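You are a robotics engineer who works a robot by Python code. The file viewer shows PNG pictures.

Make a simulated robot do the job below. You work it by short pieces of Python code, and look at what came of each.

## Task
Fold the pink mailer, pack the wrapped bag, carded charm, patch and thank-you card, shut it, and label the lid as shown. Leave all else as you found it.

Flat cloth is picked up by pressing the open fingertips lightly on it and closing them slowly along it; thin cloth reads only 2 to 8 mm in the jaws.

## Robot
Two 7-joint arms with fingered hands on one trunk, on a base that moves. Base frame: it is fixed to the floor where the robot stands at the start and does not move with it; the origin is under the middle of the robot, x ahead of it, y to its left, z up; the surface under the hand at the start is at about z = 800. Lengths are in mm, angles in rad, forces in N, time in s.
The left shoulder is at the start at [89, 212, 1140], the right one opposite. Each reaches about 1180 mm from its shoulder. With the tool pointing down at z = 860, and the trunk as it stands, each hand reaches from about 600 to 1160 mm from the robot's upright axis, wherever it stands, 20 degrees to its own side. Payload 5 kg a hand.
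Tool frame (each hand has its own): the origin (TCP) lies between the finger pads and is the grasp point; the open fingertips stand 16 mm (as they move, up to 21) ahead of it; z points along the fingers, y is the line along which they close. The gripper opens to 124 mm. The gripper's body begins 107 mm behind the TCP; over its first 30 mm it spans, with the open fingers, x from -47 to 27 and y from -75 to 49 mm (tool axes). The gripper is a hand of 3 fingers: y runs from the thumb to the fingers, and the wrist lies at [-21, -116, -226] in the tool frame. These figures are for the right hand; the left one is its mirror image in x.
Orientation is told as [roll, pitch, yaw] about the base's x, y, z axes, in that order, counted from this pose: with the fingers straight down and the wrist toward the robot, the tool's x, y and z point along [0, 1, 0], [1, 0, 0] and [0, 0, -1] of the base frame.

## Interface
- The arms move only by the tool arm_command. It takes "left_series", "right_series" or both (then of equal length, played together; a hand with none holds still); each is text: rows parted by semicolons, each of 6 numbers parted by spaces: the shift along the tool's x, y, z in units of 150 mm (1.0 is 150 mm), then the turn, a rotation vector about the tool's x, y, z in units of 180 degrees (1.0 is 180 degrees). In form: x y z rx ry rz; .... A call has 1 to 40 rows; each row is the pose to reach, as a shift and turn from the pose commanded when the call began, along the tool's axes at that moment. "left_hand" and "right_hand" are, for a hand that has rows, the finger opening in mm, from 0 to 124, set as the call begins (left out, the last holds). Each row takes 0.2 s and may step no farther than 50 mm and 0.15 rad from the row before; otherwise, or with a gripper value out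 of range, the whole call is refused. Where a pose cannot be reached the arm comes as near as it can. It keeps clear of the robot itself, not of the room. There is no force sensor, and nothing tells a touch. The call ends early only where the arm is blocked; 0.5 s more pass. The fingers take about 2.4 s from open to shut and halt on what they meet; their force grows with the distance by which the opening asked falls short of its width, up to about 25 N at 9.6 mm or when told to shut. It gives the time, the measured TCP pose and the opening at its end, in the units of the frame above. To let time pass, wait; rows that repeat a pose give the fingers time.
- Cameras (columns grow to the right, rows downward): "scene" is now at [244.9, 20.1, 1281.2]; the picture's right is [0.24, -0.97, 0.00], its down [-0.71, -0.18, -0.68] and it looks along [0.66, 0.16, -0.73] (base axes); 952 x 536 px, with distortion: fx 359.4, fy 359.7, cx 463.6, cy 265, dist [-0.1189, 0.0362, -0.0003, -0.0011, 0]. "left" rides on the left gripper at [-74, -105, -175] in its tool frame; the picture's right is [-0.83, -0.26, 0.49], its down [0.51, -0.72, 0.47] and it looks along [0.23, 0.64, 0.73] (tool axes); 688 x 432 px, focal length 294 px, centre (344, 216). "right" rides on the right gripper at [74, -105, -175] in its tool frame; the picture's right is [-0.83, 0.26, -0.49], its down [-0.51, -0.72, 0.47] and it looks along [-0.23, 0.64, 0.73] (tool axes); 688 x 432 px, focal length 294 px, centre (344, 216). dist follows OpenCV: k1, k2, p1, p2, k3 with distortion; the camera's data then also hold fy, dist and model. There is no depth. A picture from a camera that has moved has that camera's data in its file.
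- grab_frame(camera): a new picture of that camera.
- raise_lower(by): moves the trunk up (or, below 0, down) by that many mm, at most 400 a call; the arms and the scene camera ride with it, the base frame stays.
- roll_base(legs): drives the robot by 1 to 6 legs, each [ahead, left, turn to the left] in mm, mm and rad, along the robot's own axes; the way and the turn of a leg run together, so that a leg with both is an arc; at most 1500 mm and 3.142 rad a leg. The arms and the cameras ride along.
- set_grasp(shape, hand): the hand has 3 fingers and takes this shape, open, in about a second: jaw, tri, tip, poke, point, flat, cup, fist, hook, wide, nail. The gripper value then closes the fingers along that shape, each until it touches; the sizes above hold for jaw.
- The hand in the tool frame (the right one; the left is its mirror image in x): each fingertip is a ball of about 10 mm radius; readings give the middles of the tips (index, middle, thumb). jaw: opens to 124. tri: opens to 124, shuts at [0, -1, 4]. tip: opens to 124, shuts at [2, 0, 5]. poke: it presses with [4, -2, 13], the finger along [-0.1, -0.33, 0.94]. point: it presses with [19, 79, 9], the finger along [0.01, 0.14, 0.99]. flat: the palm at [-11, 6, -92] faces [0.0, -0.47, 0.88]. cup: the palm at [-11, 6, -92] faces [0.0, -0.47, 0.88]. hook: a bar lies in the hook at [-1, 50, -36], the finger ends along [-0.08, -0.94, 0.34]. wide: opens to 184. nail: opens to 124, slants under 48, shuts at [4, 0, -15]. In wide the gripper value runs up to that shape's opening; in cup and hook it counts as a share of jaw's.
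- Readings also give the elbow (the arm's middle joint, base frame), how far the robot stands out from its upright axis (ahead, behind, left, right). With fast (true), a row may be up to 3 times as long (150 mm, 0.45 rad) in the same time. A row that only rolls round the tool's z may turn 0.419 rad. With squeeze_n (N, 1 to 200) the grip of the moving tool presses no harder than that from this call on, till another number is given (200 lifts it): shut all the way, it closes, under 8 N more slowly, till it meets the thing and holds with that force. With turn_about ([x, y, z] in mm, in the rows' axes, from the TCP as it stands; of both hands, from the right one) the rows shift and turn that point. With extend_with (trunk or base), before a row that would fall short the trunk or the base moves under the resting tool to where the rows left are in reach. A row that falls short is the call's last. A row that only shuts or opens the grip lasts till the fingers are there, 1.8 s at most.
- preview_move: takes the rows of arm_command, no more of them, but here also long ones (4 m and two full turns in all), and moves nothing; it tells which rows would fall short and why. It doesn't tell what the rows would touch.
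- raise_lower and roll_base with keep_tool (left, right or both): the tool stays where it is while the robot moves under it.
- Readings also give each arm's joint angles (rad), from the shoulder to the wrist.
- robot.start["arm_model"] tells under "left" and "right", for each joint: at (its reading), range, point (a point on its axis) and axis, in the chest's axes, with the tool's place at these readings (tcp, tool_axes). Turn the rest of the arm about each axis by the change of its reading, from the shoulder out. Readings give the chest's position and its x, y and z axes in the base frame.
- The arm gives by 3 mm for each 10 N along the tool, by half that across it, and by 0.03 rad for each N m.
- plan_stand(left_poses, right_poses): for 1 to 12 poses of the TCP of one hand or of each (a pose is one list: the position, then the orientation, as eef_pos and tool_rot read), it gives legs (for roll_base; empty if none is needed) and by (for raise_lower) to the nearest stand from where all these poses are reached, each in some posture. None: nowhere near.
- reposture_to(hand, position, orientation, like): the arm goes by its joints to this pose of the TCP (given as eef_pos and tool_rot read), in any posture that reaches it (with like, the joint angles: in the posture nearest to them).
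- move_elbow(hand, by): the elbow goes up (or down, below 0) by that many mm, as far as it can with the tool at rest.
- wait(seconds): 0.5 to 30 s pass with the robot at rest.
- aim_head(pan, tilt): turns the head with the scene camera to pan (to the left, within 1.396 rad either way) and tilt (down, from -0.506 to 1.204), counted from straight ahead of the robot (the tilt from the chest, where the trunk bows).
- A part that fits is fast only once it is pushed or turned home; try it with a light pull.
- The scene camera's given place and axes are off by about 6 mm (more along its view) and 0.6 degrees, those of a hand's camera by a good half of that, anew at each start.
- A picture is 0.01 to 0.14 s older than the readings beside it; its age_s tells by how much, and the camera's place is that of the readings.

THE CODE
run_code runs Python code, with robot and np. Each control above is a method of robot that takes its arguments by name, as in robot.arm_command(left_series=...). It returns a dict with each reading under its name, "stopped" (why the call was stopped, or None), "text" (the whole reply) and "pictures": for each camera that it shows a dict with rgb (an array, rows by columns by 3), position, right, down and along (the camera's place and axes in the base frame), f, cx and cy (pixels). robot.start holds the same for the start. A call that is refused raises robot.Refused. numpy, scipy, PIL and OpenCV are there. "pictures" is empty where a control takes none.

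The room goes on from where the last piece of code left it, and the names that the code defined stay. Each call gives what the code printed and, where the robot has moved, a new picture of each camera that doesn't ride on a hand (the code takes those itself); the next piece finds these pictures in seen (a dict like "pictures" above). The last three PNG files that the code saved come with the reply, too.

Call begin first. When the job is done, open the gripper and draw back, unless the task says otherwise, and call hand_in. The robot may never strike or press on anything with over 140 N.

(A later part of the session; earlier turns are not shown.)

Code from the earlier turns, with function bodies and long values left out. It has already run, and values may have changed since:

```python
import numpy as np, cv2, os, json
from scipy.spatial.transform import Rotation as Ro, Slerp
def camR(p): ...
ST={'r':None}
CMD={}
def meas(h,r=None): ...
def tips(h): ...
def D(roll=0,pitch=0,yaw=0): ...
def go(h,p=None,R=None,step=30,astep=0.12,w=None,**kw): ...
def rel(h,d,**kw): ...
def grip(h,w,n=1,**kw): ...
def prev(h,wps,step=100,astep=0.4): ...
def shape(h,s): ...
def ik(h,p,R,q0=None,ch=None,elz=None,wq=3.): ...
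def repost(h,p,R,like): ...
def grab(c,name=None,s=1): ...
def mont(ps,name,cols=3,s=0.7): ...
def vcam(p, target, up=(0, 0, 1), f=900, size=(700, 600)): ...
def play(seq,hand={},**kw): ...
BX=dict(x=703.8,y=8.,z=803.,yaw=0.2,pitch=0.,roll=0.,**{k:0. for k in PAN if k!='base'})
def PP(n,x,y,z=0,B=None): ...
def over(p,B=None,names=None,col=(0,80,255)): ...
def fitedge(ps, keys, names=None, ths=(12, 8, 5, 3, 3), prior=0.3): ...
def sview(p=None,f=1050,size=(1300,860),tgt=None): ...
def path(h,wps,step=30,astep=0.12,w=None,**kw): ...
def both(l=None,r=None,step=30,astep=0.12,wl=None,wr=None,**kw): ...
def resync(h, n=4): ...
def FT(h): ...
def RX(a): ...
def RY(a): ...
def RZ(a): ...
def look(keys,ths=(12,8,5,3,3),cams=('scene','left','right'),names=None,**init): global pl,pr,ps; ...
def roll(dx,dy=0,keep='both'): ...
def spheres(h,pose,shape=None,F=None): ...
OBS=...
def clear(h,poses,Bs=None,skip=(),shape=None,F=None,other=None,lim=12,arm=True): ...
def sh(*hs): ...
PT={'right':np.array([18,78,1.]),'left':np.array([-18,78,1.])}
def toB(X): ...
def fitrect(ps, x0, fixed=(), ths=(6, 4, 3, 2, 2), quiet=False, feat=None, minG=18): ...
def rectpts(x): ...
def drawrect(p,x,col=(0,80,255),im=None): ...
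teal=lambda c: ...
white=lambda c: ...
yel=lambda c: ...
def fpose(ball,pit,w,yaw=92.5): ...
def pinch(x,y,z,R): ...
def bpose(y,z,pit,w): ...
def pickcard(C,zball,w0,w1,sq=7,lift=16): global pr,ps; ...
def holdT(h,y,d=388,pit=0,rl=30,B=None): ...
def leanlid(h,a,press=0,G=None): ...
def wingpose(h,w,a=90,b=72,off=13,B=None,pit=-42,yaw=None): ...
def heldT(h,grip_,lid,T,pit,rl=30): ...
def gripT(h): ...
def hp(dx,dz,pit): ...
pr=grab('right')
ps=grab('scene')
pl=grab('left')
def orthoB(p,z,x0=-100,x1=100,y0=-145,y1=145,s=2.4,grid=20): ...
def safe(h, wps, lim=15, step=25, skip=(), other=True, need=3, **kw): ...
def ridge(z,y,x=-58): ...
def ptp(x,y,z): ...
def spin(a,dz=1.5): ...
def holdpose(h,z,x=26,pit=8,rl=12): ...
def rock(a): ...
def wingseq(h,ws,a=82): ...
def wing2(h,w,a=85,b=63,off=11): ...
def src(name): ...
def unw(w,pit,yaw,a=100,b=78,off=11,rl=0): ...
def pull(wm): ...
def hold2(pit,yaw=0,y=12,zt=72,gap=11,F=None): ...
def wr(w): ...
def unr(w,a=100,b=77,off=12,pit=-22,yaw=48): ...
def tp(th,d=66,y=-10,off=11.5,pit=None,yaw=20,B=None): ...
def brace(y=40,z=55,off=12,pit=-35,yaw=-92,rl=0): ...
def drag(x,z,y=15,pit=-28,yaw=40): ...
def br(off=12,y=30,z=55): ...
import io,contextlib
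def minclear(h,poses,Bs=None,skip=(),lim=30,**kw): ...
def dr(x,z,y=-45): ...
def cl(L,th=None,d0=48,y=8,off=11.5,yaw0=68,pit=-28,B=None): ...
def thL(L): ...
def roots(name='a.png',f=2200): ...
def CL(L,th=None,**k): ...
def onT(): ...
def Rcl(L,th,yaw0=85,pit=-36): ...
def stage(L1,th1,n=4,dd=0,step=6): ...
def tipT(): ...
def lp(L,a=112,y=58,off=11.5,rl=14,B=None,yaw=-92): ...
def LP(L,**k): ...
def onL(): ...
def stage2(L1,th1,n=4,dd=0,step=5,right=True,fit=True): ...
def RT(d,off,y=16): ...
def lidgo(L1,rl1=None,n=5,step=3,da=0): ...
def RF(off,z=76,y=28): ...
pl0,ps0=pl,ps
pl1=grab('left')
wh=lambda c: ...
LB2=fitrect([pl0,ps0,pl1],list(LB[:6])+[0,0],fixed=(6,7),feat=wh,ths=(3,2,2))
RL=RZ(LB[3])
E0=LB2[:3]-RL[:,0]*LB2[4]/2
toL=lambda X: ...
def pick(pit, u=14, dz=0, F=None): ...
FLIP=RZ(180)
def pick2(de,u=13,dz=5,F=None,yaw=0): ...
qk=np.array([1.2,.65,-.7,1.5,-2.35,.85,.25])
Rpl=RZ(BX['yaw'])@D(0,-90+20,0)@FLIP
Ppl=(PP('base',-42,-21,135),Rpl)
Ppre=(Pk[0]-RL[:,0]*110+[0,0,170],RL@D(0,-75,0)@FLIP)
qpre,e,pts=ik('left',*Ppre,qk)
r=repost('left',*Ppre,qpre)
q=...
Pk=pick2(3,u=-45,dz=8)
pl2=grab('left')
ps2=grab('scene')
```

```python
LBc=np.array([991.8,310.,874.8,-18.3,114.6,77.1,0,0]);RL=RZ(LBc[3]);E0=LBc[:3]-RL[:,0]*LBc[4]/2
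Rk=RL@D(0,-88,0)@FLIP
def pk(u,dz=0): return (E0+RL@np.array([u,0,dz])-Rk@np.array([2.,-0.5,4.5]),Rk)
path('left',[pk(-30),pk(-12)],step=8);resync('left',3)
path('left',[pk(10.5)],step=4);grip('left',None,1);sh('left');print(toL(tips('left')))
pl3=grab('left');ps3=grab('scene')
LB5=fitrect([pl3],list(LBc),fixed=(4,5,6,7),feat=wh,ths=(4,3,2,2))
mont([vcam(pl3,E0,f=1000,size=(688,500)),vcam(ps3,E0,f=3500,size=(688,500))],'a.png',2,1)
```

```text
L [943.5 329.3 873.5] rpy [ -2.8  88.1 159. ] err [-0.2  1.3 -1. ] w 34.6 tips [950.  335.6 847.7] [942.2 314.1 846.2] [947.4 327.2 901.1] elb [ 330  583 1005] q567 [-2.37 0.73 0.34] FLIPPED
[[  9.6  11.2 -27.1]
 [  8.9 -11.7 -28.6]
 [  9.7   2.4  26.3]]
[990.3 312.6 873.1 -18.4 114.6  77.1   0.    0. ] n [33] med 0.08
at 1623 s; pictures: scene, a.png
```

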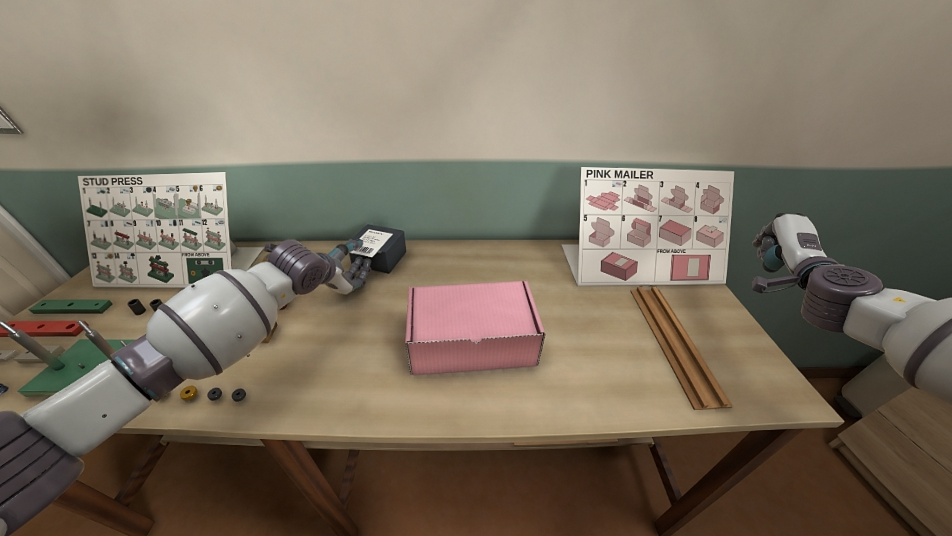

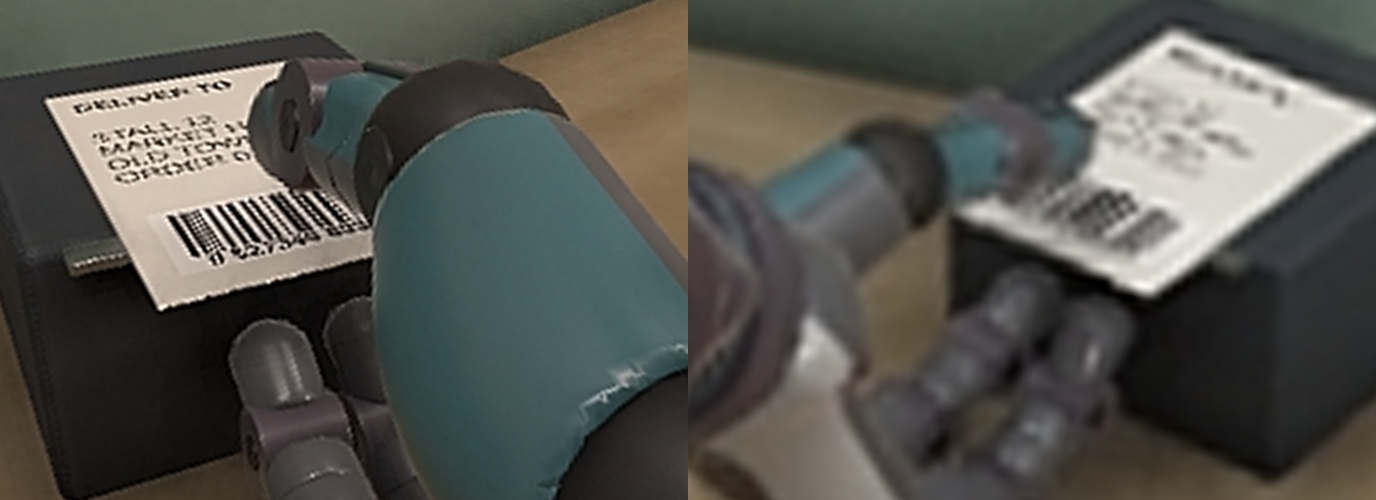

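```python
rel('left',RL[:,0]*0.8,step=2)
grip('left',10,2,squeeze_n=15);a0=vcam(grab('left'),E0,f=1000,size=(688,500))
grip('left',0,3);sh('left');print(toL(tips('left')))
pl3=grab('left');ps3=grab('scene')
LB5=fitrect([pl3],list(LB5),fixed=(4,5),feat=wh,ths=(4,3,2,2))
mont([a0,vcam(pl3,E0,f=1000,size=(688,500)),vcam(ps3,E0,f=3500,size=(688,500))],'a.png',2,1)
```

```text
L [944.6 328.8 874.9] rpy [ -1.2  88.  160.5] err [0.2 1.  0.4] w 0.0 tips [952.  335.8 868.8] [942.1 312.9 867.4] [947.9 327.9 883.9] elb [ 330  583 1005] q567 [-2.36 0.73 0.34] FLIPPED
[[ 11.4  12.   -6. ]
 [  9.3 -12.9  -7.4]
 [ 10.    3.2   9.1]]
[992.3 310.9 871.6 -18.3 114.6  77.1  -0.3   0.1] n [39] med 0.06
at 1626 s; pictures: scene, a.png
```

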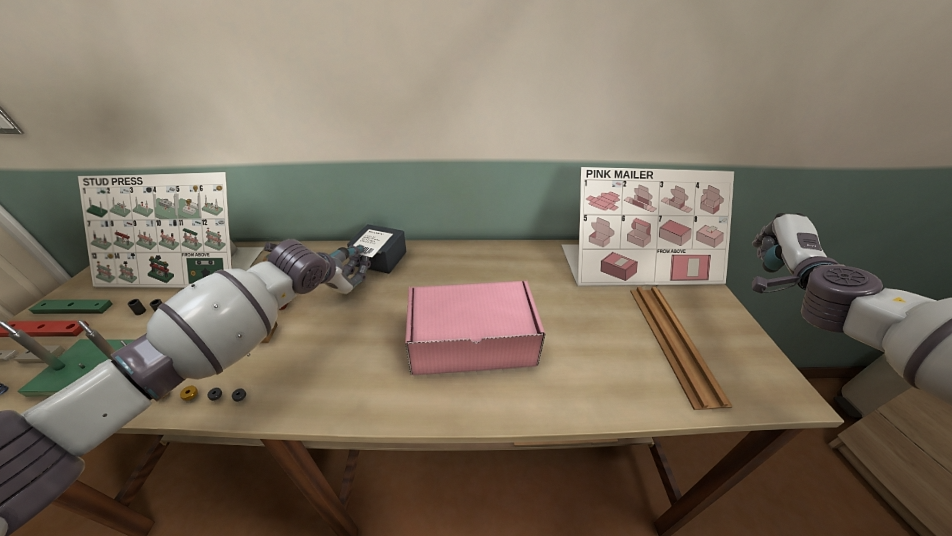

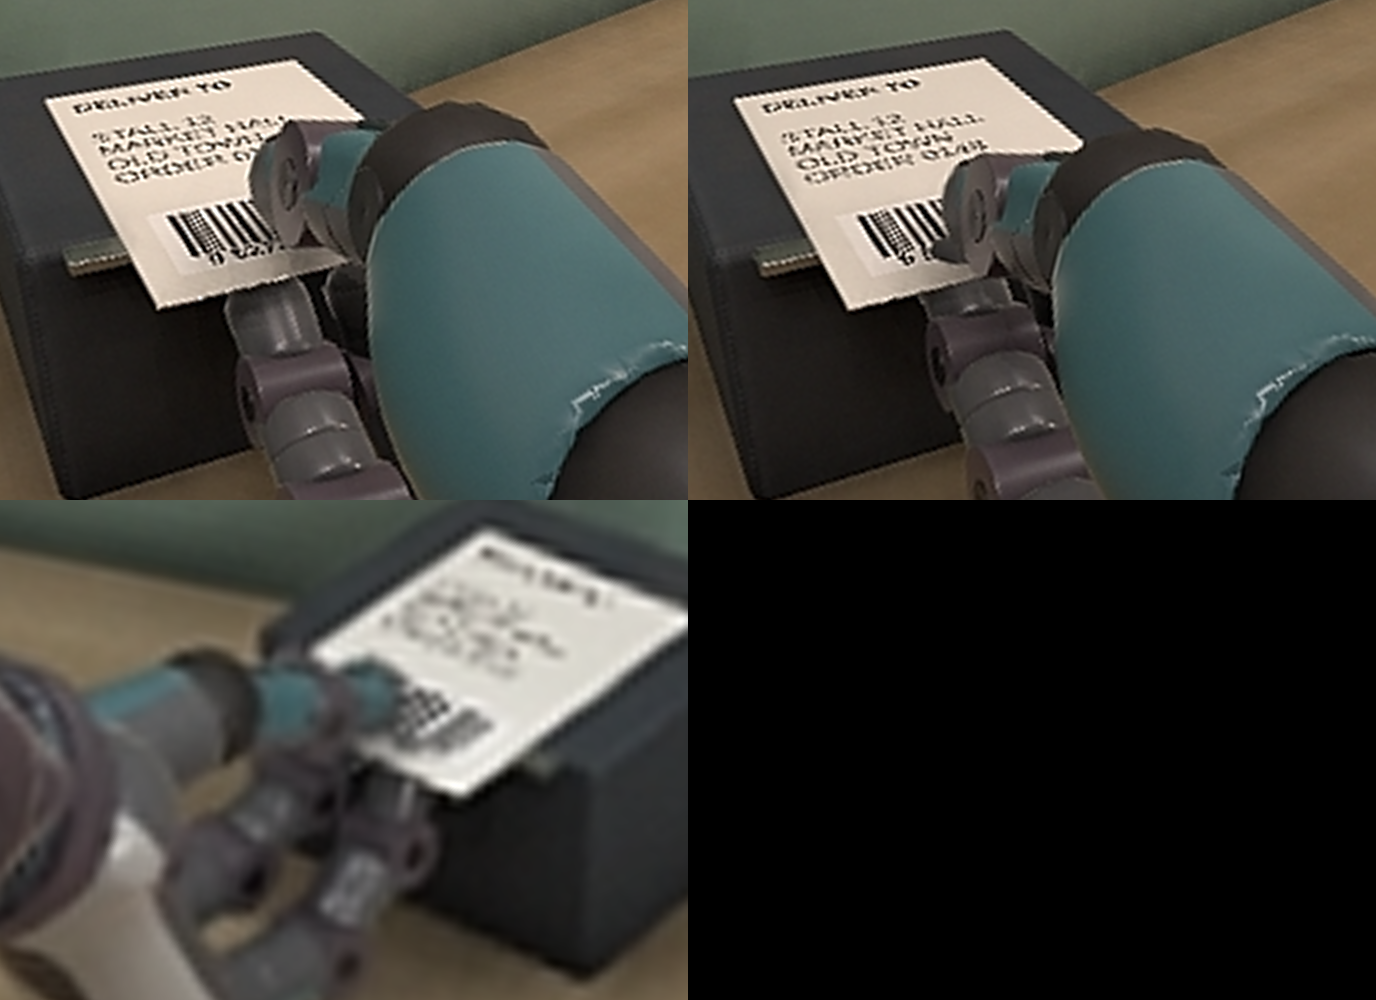

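```python
G=CMD['left'];u=RL[:,0]
path('left',[(G[0]-6*u+[0,0,1.5],None),(G[0]-15*u+[0,0,4],None)],step=2);grip('left',None,2);sh('left')
pl4=grab('left');ps4=grab('scene')
x=LB5.copy();x[:3]+=-15*u+[0,0,4]
LB6=fitrect([pl4],list(x),fixed=(4,5),feat=wh,ths=(8,5,3,2,2))
mont([vcam(pl4,E0-15*u+[0,0,4],f=1000,size=(688,500)),vcam(ps4,E0,f=3500,size=(688,500))],'a.png',2,1)
```

```text
L [930.9 333.8 879.1] rpy [ -2.7  88.  159. ] err [0.7 1.4 0.6] w 0.0 tips [938.4 340.6 874.1] [930.3 318.5 870.6] [934.2 332.9 888.1] elb [ 322  589 1007] q567 [-2.37 0.74 0.36] FLIPPED
[979.5 317.5 879.1 -17.  114.6  77.1  -2.8   2.9] n [39] med 0.06
at 1629 s; pictures: scene, a.png
```

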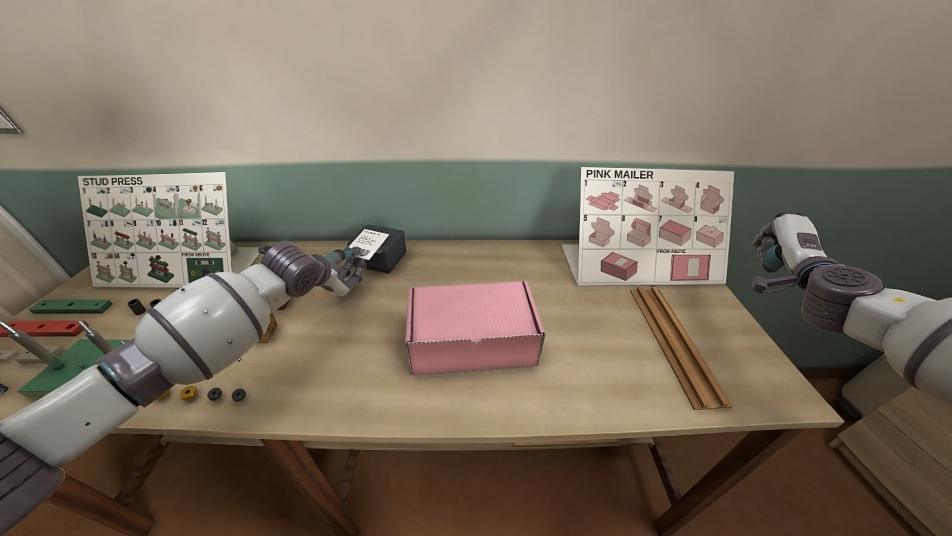

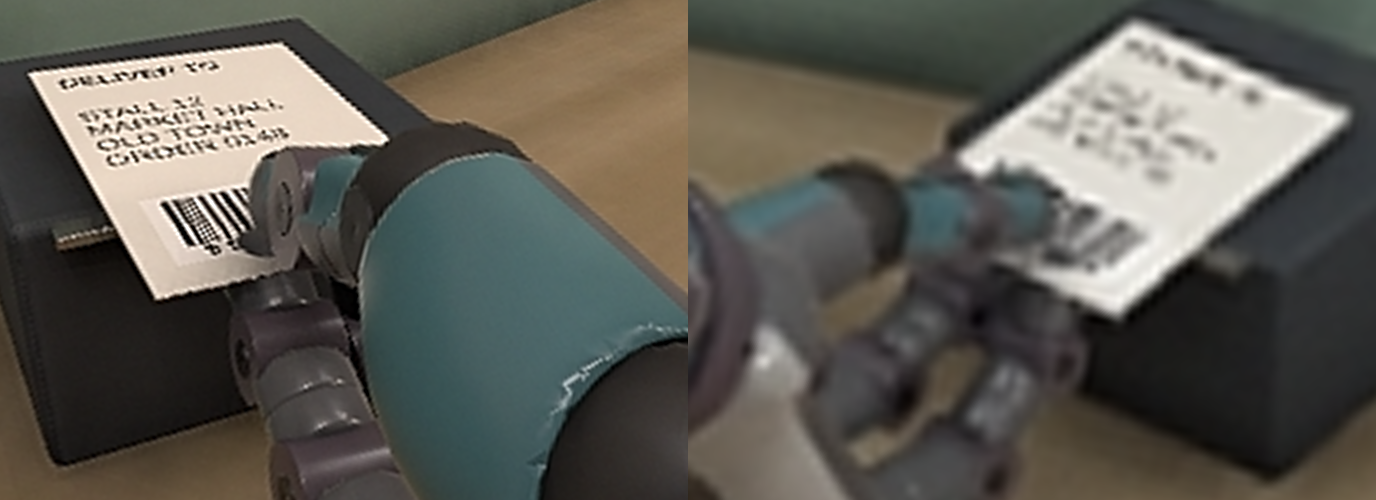

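```python
G=CMD['left']
path('left',[(G[0]-10*u+[0,0,20],None),(G[0]-70*u+[0,0,90],None),(np.array([800,260,1010.]),RZ(-10)@D(0,-85,0)@FLIP)],step=14)
safe('right',[(np.array([740,-430,1040.]),D(0,-35,15)),(np.array([720,-220,1020.]),D(0,-18,65))],step=28,need=15,lim=30)
shape('right','jaw');grip('right',80,1);shape('right','point')
roll(-40,-110);resync('left',2);resync('right',2);sh();print(FT('right'))
pl4=grab('left');ps4=grab('scene')
mont([pl4,sview(ps4,tgt=[780,150,930],f=900,size=(688,500))],'a.png',2,1)
```

```text
right clear: ok of 35
base [-62.  -43.9   0. ] 0.309 None
L [ 796.7  264.4 1010. ] rpy [  2.8  85.1 172.5] err [-0.1 -0.1  0. ] w 0.0 tips [ 802.1  270.9 1004.3] [ 795.9  248.3 1002. ] [ 800.6  263.9 1018.8] elb [ 236  548 1064] q567 [-2.38 1.07 0.63] FLIPPED
R [ 715.9 -217.2 1016.8] rpy [  0.1 -18.1  64.9] err [0. 0. 0.] w 0.2 tips [ 730.4 -141.6 1040.8] [ 715.4 -251.2 1080.4] [ 705.9 -185.2 1060.2] elb [ 291 -634 1181] q567 [1.98 -0.79 -0.68] 
[[ 19.   78.4   0.4]
 [-13.9  -9.6 -70.1]
 [ 22.7  37.  -33.5]]
at 1646 s; pictures: scene, a.png
```

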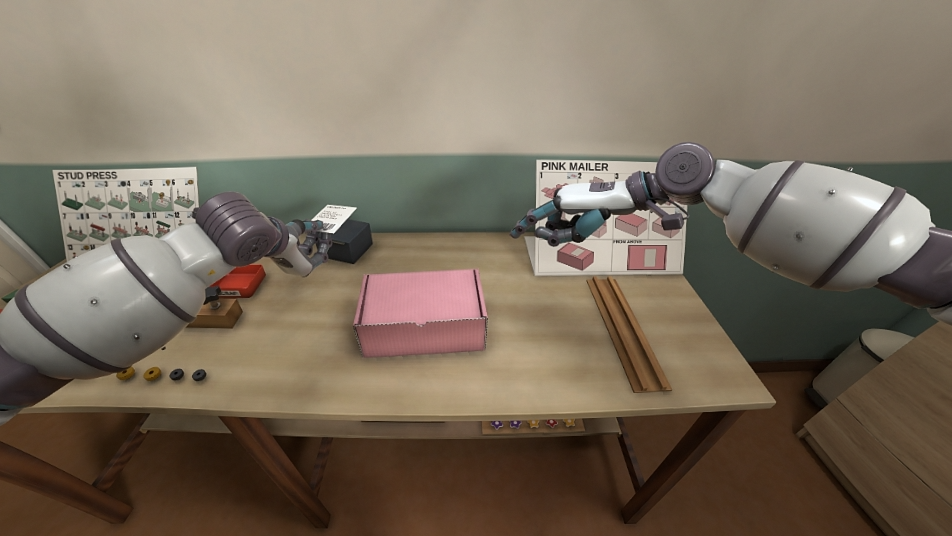

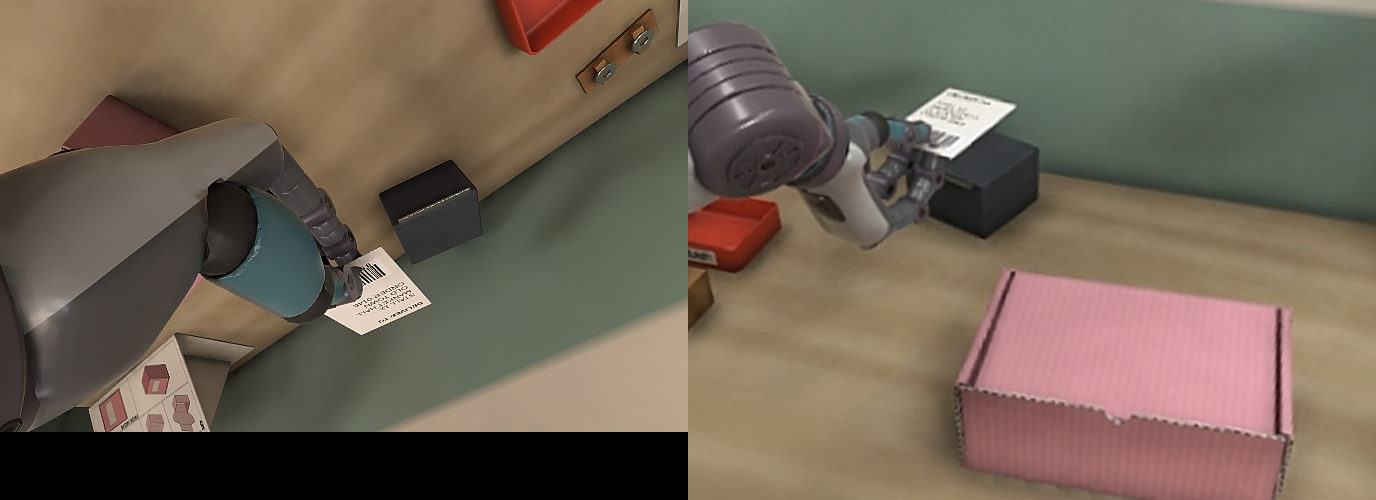

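```python
look(['x','y','yaw'],ths=(10,6,3))
def rectR(x): return RZ(x[3])@RY(x[6])@RX(x[7])
def rectX(c,R):
    e=Ro.from_matrix(R).as_euler('xyz',degrees=True);return np.array([*c,e[2],114.6,77.1,e[1],e[0]])
pm,Rm=pl4['position'],camR(pl4)
# label in the left camera's frame, carried over from the last fit
cL=camR(pl3).T@(LB6[:3]-pl3['position']) if False else None
Gp,GR=meas('left')
rel0=(Rk.T@(LB6[:3]-np.array([930.9,333.8,879.1])),Rk.T@rectR(LB6))
def labnow(rel=None):
    rel=rel or REL;p,R=meas('left');return rectX(p+R@rel[0],R@rel[1])
REL=rel0
Rpl=RZ(BX['yaw'])@D(0,-90+22,0)@FLIP
safe('left',[(PP('base',-20,100,215),RZ(-2)@D(0,-78,0)@FLIP),(PP('base',-45,-21,190),Rpl)],step=14,need=10,lim=25)
Rr=D(0,-14,BX['yaw']+75)
safe('right',[(PP('base',55,-110,200)-Rr@PT['right'],Rr)],step=20,need=10,lim=25)
resync('left',3);resync('right',2)
look(['x','y','yaw','lid'],ths=(8,5,3));sh()
X=fitrect([pl,ps,pr],list(labnow()),fixed=(4,5),feat=wh,ths=(12,8,5,3,2))
for nm,p in (('l',pl),('s',ps),('r',pr)):
    print(nm,end=' ');fitrect([p],list(X),fixed=(4,5,6,7),feat=wh,ths=(5,3,2))
mont([drawrect(pl,X,im=over(pl,names=['lid'])),drawrect(pr,X,im=over(pr,names=['lid'])),drawrect(sview(ps,tgt=[710,30,920],f=1400,size=(688,500)),X)],'a.png',2,1)
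```

```text
{'x': 716.2, 'y': 43.2, 'yaw': 4.8} n 1259 med 0.66
left clear: ok of 25
right clear: ok of 10
{'x': 714.7, 'y': 44.2, 'yaw': 4.9, 'lid': 91.3} n 1057 med 0.88
L [674.2  17.5 992.6] rpy [   0.    68.1 -175.4] err [-0.  -0.1  0. ] w 0.0 tips [675.4  25.4 984.7] [675.4   3.2 985. ] [680.4  18.2 999.9] elb [ 396  400 1078] q567 [-2.40 1.75 1.34] FLIPPED
R [ 785.1 -139.3  983.2] rpy [  0.1 -13.8  79.7] err [0. 0. 0.] w 0.2 tips [ 780.1  -61.  1001.5] [ 794.2 -167.5 1049. ] [ 767.8 -107.8 1024.6] elb [ 394 -525 1157] q567 [2.05 -1.04 -0.97] 
[719.8  20.6 977.8   4.7 114.6  77.1  17.6   2.6] n [39, 7, 36] med 0.36
l [720.   20.  976.7   4.4 114.6  77.1  17.6   2.6] n [39] med 0.11
s [720.2  17.7 977.7   9.6 114.6  77.1  17.6   2.6] n [6] med 0.12
r [719.7  17.7 979.6   5.4 114.6  77.1  17.6   2.6] n [36] med 0.14
at 1654 s; pictures: scene, a.png
```

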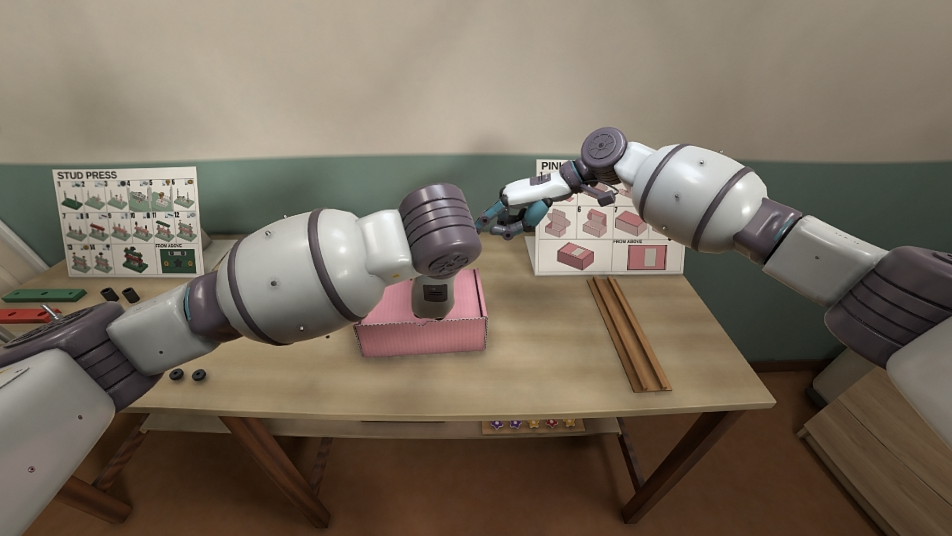

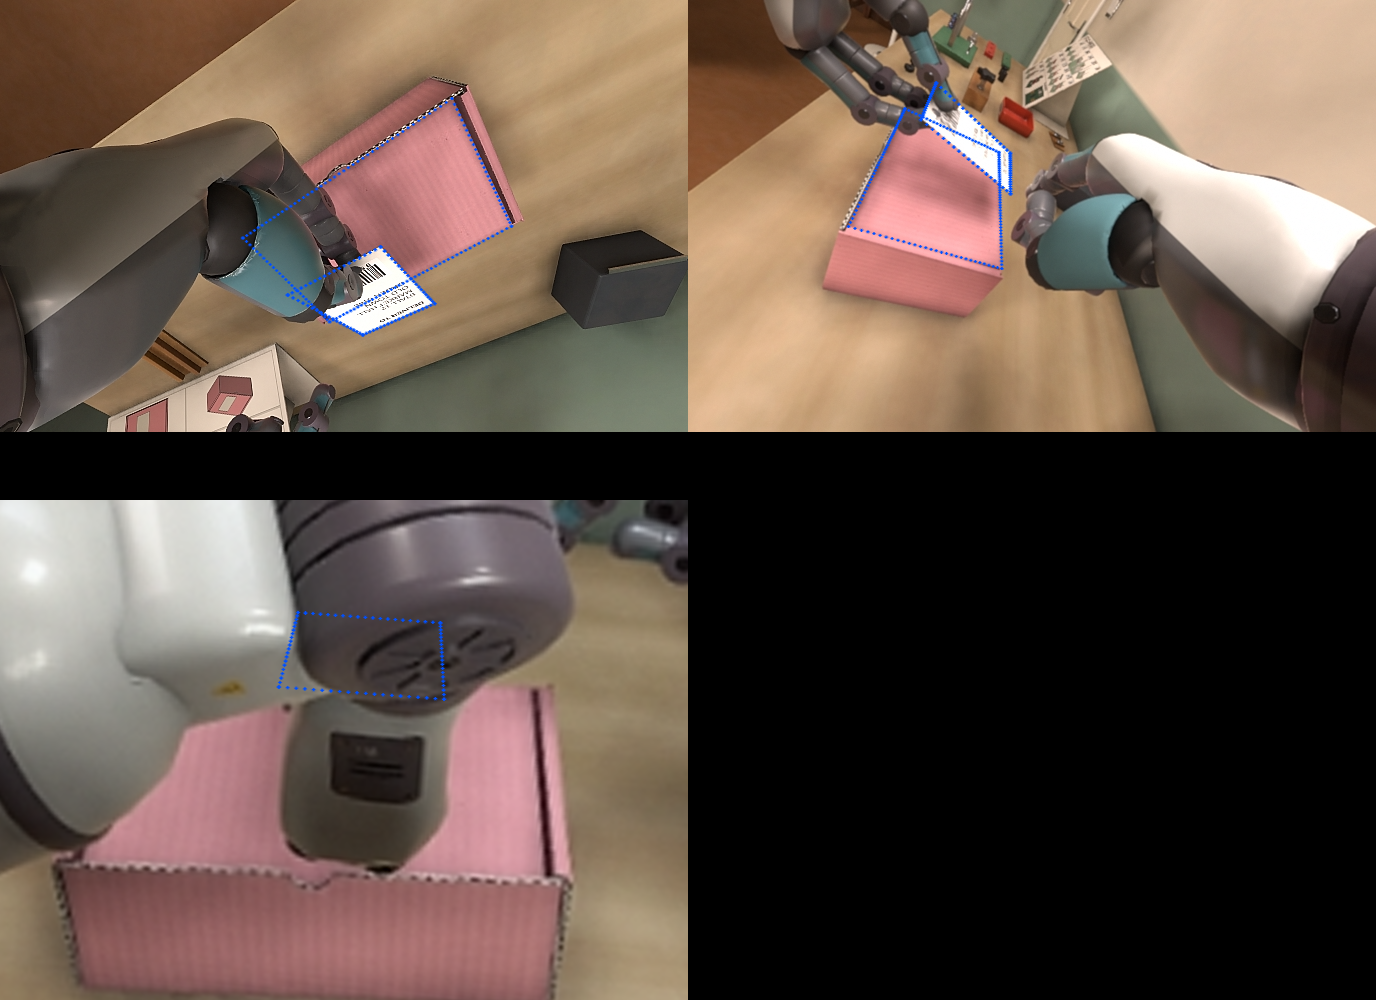

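```python
BX['lid']=92.5;BX['B']=90
p,R=meas('left');REL=(R.T@(X[:3]-p),R.T@rectR(X))
def place(tilt,dz=0,dx=0,dy=0,dyaw=0):
    Rl_=RZ(BX['yaw']+dyaw)@RY(tilt);far=PP('base',57.8+dx,-21.3+dy,98.3+dz)
    c=far-Rl_[:,0]*57.3;R=Rl_@REL[1].T;return (c-R@REL[0],R)
for t in (10,12,14,16,18):
    P=place(t);print(t,toB(P[0]),end=' ');clear('left',[P],lim=15)
```

```text
10 [-45.9 -20.7 116.8] left clear: i1/F -8@0, m1/F -7@0, i0/lid -4@0, m0/lid -3@0, i0/F -3@0, i0/T -2@0, i1/lid -2@0, i1/T -2@0, m0/F -2@0, m1/lid -1@0, m1/T -1@0, m0/T -1@0 of 1
12 [-45.2 -20.7 120.4] left clear: i1/F -4@0, m1/F -4@0, i0/F -0@0, i0/lid 0@0, m0/F 1@0, m0/lid 1@0, i1/lid 2@0, i1/T 2@0, i0/T 2@0, m1/T 2@0, m1/lid 2@0, m0/T 3@0 of 1
14 [-44.4 -20.7 124. ] left clear: i1/F -0@0, m1/F 1@0, i0/F 3@0, m0/F 4@0, i0/lid 4@0, m0/lid 6@0, i1/T 6@0, i1/lid 6@0, i0/T 6@0, m1/lid 7@0, m1/T 7@0, m0/T 7@0 of 1
16 [-43.4 -20.7 127.6] left clear: i1/F 4@0, m1/F 5@0, i0/F 7@0, m0/F 8@0, i0/lid 9@0, m0/lid 10@0, i1/T 10@0, i1/lid 10@0, i0/T 10@0, m1/lid 11@0, m1/T 11@0, m0/T 11@0 of 1
18 [-42.3 -20.7 131.1] left clear: i1/F 9@0, m1/F 10@0, i0/F 11@0, m0/F 12@0, i0/lid 13@0, m0/lid 14@0, i0/T 14@0, i1/T 15@0, i1/lid 15@0 of 1
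at 1654 s; pictures: none, as the robot has not moved
```

```python
safe('left',[place(17,dz=35),place(17,dz=10)],step=8,need=5,lim=20)
Rr=D(0,-14,BX['yaw']+85)
def rp(x,y,z): return (PP('base',x,y,z)-Rr@PT['right'],Rr)
safe('right',[rp(52,-50,165),rp(50,-22,145)],step=12,need=8,lim=25)
resync('left',3);resync('right',3)
def relcheck(fixed=(4,5,6,7),X0=None):
    global ps,pl,pr
    look([]);B0=dict(BX);out=[]
    for nm,p in (('l',pl),('r',pr)):
        b=io.StringIO()
        with contextlib.redirect_stdout(b):
            fitedge([p],['x','y','yaw'],ths=(6,4,3),names=['F','B','lid','SL','SR','tL','tR'])
            x=fitrect([p],list(labnow() if X0 is None else X0),fixed=fixed,feat=wh,ths=(8,5,3,2))
        P=rectpts(x);print(nm,'box',round(BX['x'],1),round(BX['y'],1),round(BX['yaw'],1),'far edge',toB(P[2:].mean(0)),'centre',toB(x[:3]),'dyaw %.1f'%(x[3]-BX['yaw']),x[6:])
        out.append(drawrect(p,x,im=over(p,names=['lid','F'])));BX.update(B0)
    return out
o=relcheck()
mont(o+[vcam(pr,PP('base',10,-21,110),f=800,size=(688,500)),vcam(pl,PP('base',10,-21,110),f=700,size=(688,500))],'a.png',2,1)
```

```text
left clear: i1/F 16@5, m1/F 17@5, i0/F 18@5, m0/F 19@5 of 6
right clear: ok of 9
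l box 711.8 45.8 4.4 far edge [ 60.7 -21.7 106.5] centre [  5.9 -21.9 123.3] dyaw 0.2 [17.1 -0.2]
r box 715.0 43.9 4.8 far edge [ 58.3 -18.4 107.2] centre [  3.5 -18.1 124.1] dyaw -0.3 [17.1 -0.2]
at 1660 s; pictures: scene, a.png
```

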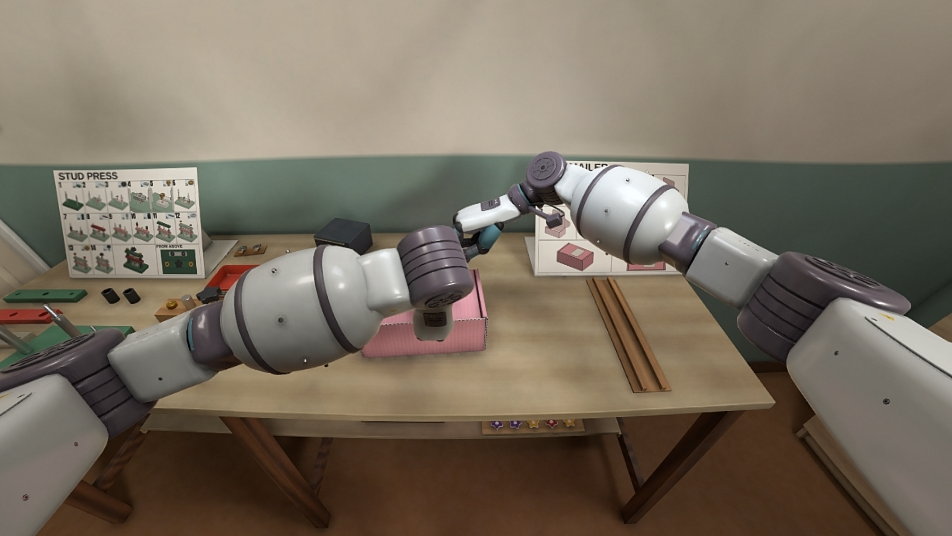

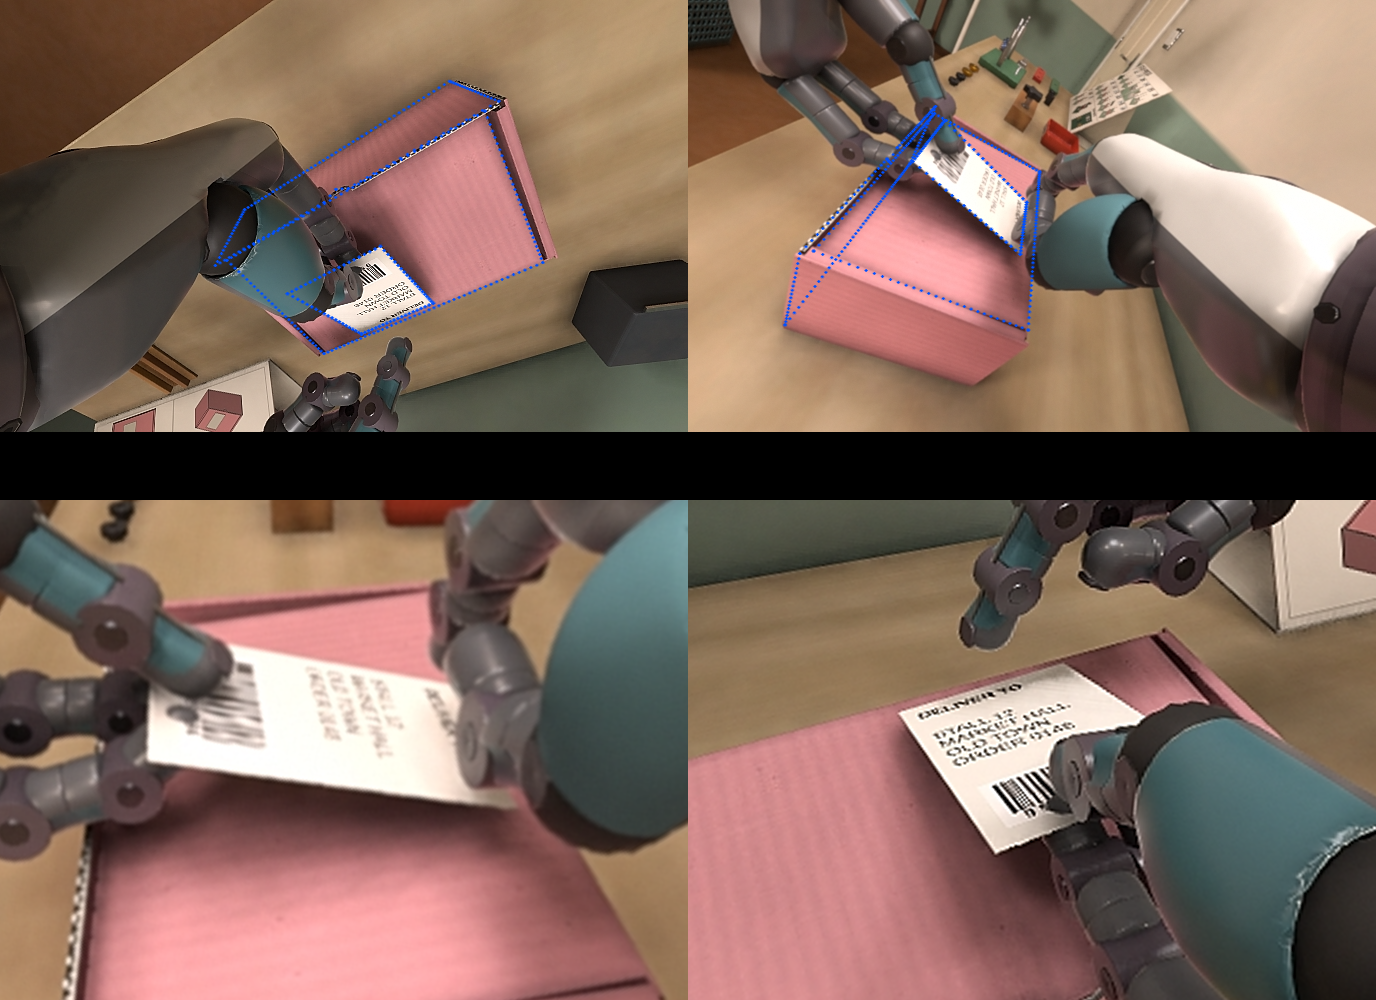

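```python
G=CMD['left'];Rb=RZ(BX['yaw'])
go('left',G[0]+Rb@np.array([-1,-0.5,-9.]),step=2.5);grip('left',None,1)
o=relcheck(fixed=(4,5,7))
go('right',*rp(48,-21,120),step=5);resync('right',3)
for z in (115,112,110,108.5):
    go('right',*rp(48,-21,z),step=2.5);grip('right',None,1);print(z,toB(tips('right')[0]),meas('right')[0]-CMD['right'][0],FT('right')[0])
o=relcheck(fixed=(4,5,7))
mont([vcam(pr,PP('base',10,-21,110),f=800,size=(688,500)),vcam(pl,PP('base',30,-21,110),f=1000,size=(688,500))],'a.png',2,1)
```

```text
l box 712.0 46.1 4.6 far edge [ 52.9 -22.5 101.5] centre [ -1.4 -22.2 119.8] dyaw -0.4 [18.5 -0.3]
r box 715.1 43.9 4.8 far edge [57.1 -7.  88. ] centre [  1.7  -0.8 101.2] dyaw -6.4 [13.3 -0.3]
115 [ 46.6 -22.3 115.4] [-0.2 -1.6 -0.5] [19.  78.4  0.4]
112 [ 46.3 -22.5 113. ] [-0.5 -1.8  0.1] [19.  78.4  0.4]
110 [ 47.3 -20.7 110.6] [ 0.2  0.1 -0.4] [19.  78.4  0.4]
108.5 [ 47.4 -22.  108.9] [-0.2 -1.  -1.6] [18.4 78.4 -0.6]
l box 712.6 46.4 4.6 far edge [ 43.5 -22.8 100.7] centre [ -9.3 -21.2 122.9] dyaw -1.7 [22.8 -0.2]
r box 715.8 46.4 4.5 far edge [51.7  5.6 84.7] centre [ -2.7   5.9 102.6] dyaw -0.3 [18.2 -0.2]
at 1668 s; pictures: scene, a.png
```

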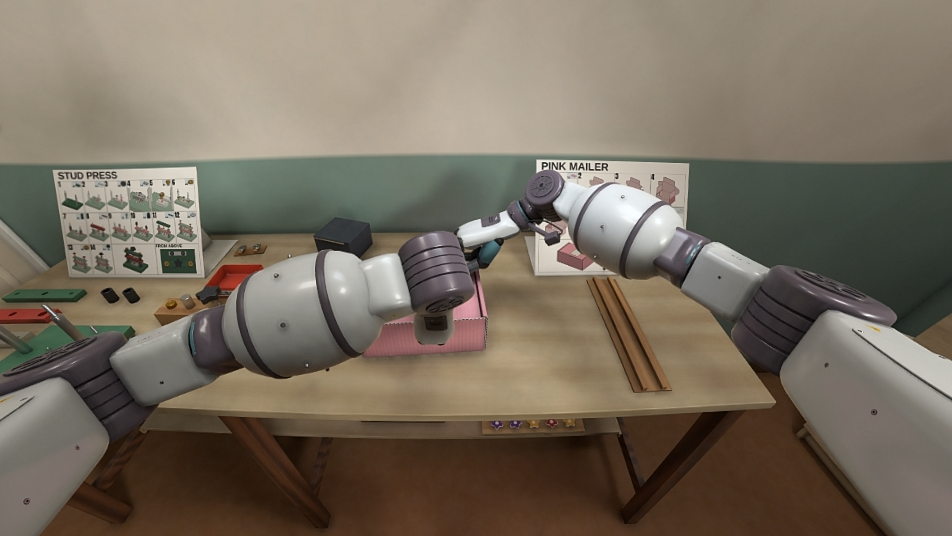

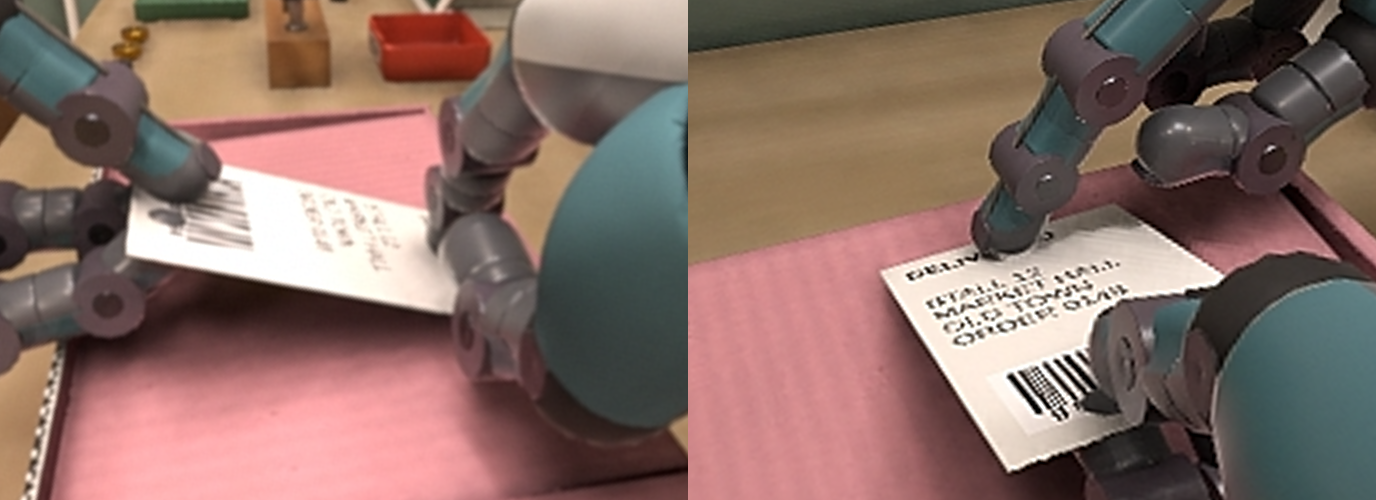

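```python
wh=lambda c:(c.min(-1)>150)&(c[...,1]>0.86*c[...,0])
print(pl['rgb'][310,400],pl['rgb'][250,470],pr['rgb'][200,290],pr['rgb'][240,250])
x0=labnow();print(x0)
X=fitrect([pl,pr],list(x0),fixed=(4,5),feat=wh,ths=(6,4,3,2))
Xl=fitrect([pl],list(x0),fixed=(4,5,7),feat=wh,ths=(6,4,3,2))
for x in (x0,X,Xl): print('far',toB(rectpts(x)[2:]),'near',toB(rectpts(x)[:2].mean(0)))
v1=vcam(pl,PP('base',30,-21,110),f=1000,size=(688,500));v2=vcam(pr,PP('base',10,-21,110),f=800,size=(688,500))
mont([drawrect(v1,x0),drawrect(v2,x0),drawrect(v1,X),drawrect(v2,X)],'a.png',2,1)
```

```text
[33 25 21] [207 136 138] [94 58 58] [255 180 183]
[717.1  24.1 918.    5.  114.6  77.1  17.2  -0.2]
[716.5  25.7 919.4   7.2 114.6  77.1  19.9  -1.1] n [27, 29] med 0.23
[705.9  24.4 924.6   3.  114.6  77.1  22.4  -0.2] n [36] med 0.20
far [[ 55.3  18.4  98.6]
 [ 55.5 -58.7  98.9]] near [-54.  -20.4 132.7]
far [[ 52.3  22.1  96.9]
 [ 55.9 -54.9  98.3]] near [-53.6 -20.7 136.6]
far [[ 43.7  17.8 100.4]
 [ 41.2 -59.3 100.6]] near [-63.4 -17.2 144.1]
at 1668 s; pictures: a.png
```

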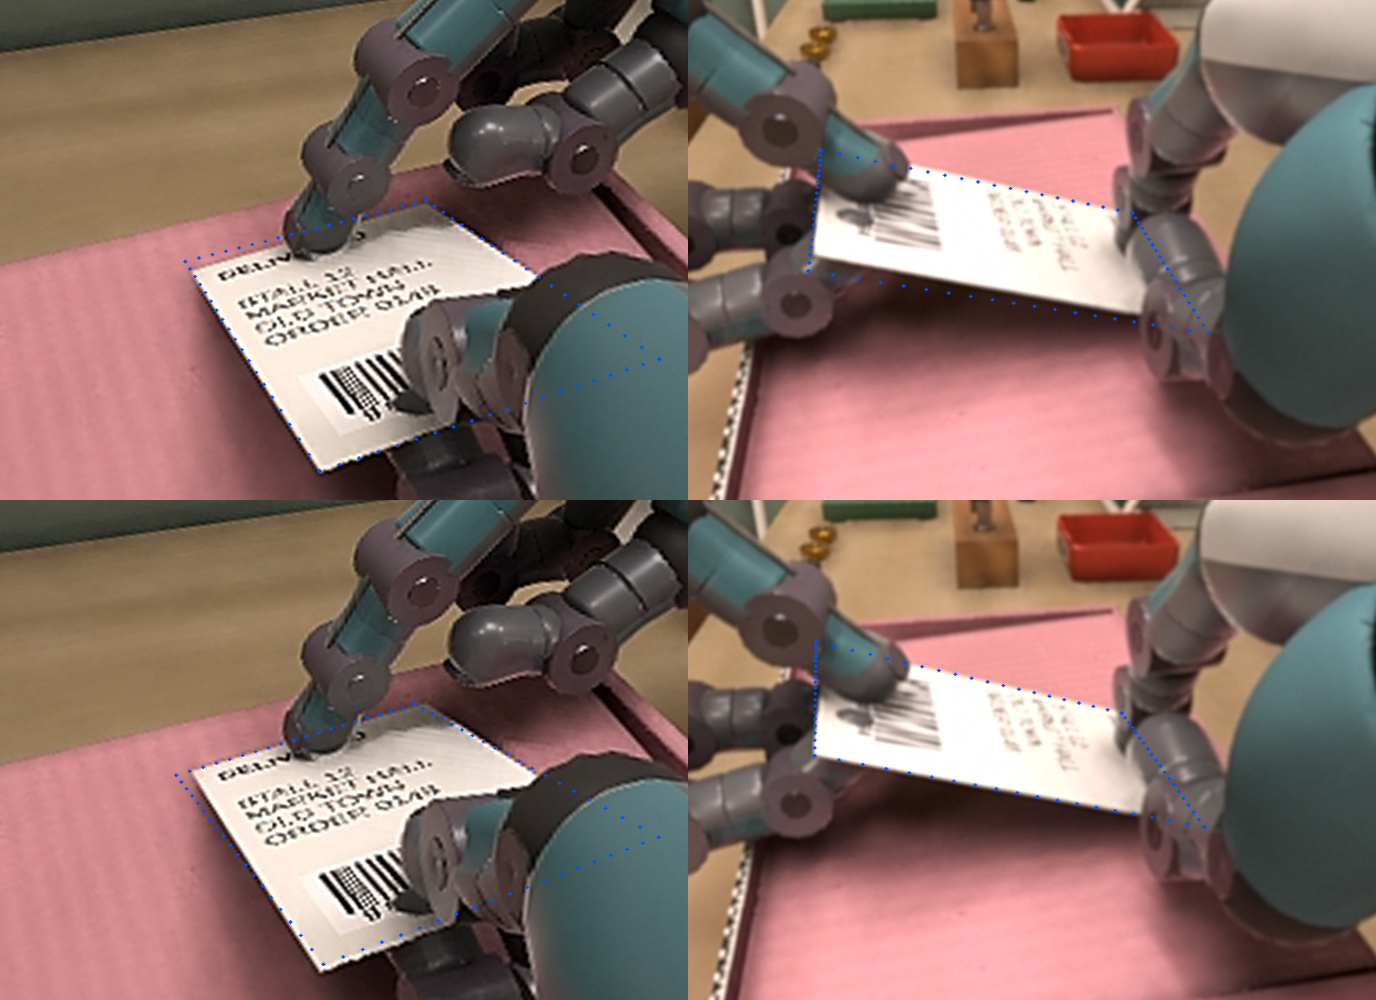

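```python
e0=np.mean([ (grip('right',None,1),meas('right')[0]-CMD['right'][0])[1] for i in range(3)],0)
go('right',*rp(47.5,-21,106.5),step=2)
e1=np.mean([ (grip('right',None,1),meas('right')[0]-CMD['right'][0])[1] for i in range(3)],0);print(e0,e1,FT('right')[0],toB(tips('right')[0]))
look([]);v1=vcam(pl,PP('base',30,-21,110),f=1000,size=(688,500));v2=vcam(pr,PP('base',10,-21,110),f=800,size=(688,500))
mont([drawrect(v1,x0),drawrect(v2,x0)],'a.png',2,1)
```

```text
[-0.2 -1.1 -1.6] [-1.6 -0.8 -0.8] [18.5 76.8 -0.4] [ 45.3 -23.2 107.5]
at 1671 s; pictures: scene, a.png
```

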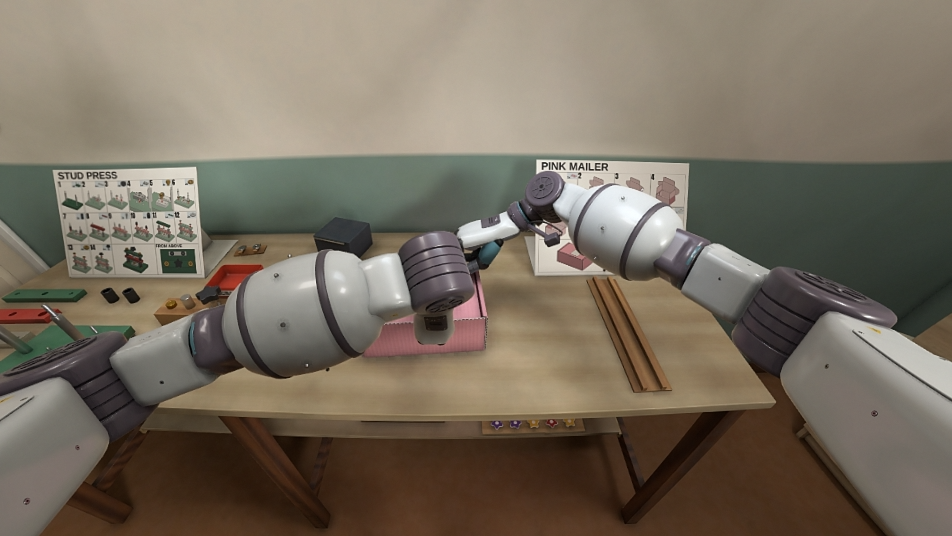

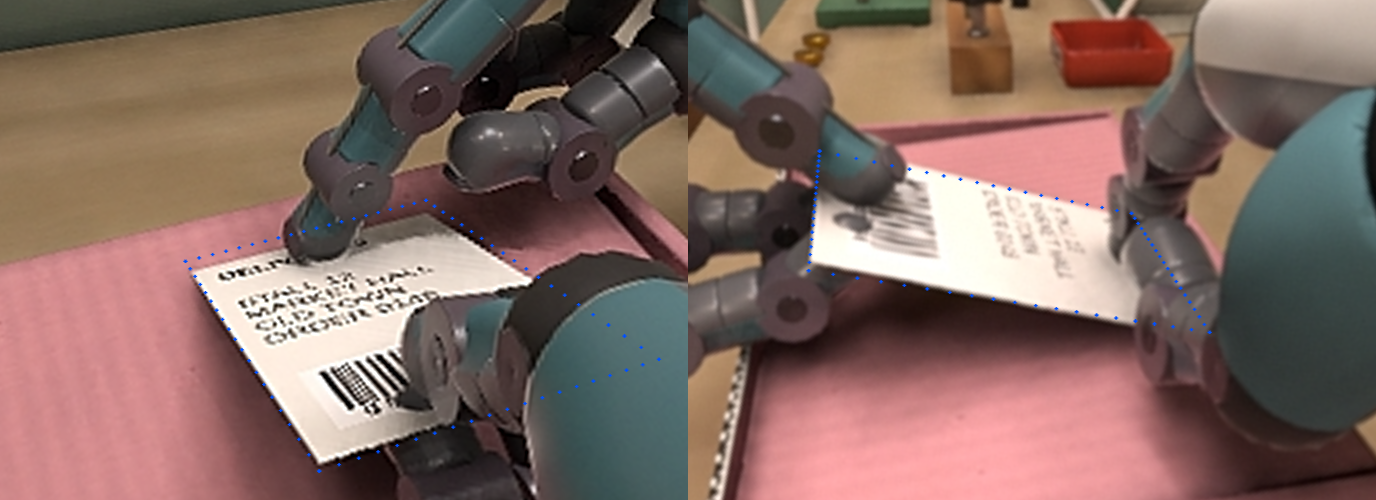

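```python
G=CMD['left'];ex=RZ(BX['yaw'])[:,0]
play({'left':[(G[0]+[0,0,1.5],G[1]),(G[0]+[0,0,3.5],G[1]),(G[0]+[0,0,4],G[1]),(G[0]+[0,0,4],G[1])]},{'left':7})
a0=vcam(grab('right'),PP('base',10,-21,110),f=800,size=(688,500));print(FT('left'))
G=CMD['left'];H=CMD['right']
both([(G[0]-ex*d,None) for d in (3,6,9,12,15,18,22,26,32,40)],[(H[0]+[0,0,-z],None) for z in (0,0.3,0.6,1,1.3,1.6,2,2,2,2)],step=10)
grip('left',None,2)
look([]);v1=vcam(pl,PP('base',0,-21,100),f=800,size=(688,500));v2=vcam(pr,PP('base',10,-21,110),f=800,size=(688,500))
mont([a0,v2,v1,pl],'a.png',2,1);sh()
```

```text
[[ -9.1   8.3   5.3]
 [ 15.7   9.9   2. ]
 [ -0.1 -13.1   3.1]]
L [632.8  16.  934.9] rpy [   7.3   68.5 -167.2] err [-0.5 -0.9 -2. ] w 6.1 tips [631.7  24.1 920.2] [633.9  -0.5 921.6] [641.3  16.5 946.5] elb [ 370  410 1039] q567 [-2.51 1.70 1.44] FLIPPED
R [780.4 -49.4 888.1] rpy [  0.  -14.3  90. ] err [-1.3 -0.8 -0.8] w 118.8 tips [761.2  24.7 907.5] [794.3 -76.  953.7] [757.7 -21.8 929.7] elb [ 426 -450 1107] q567 [2.07 -1.07 -1.18]
at 1676 s; pictures: scene, a.png
```

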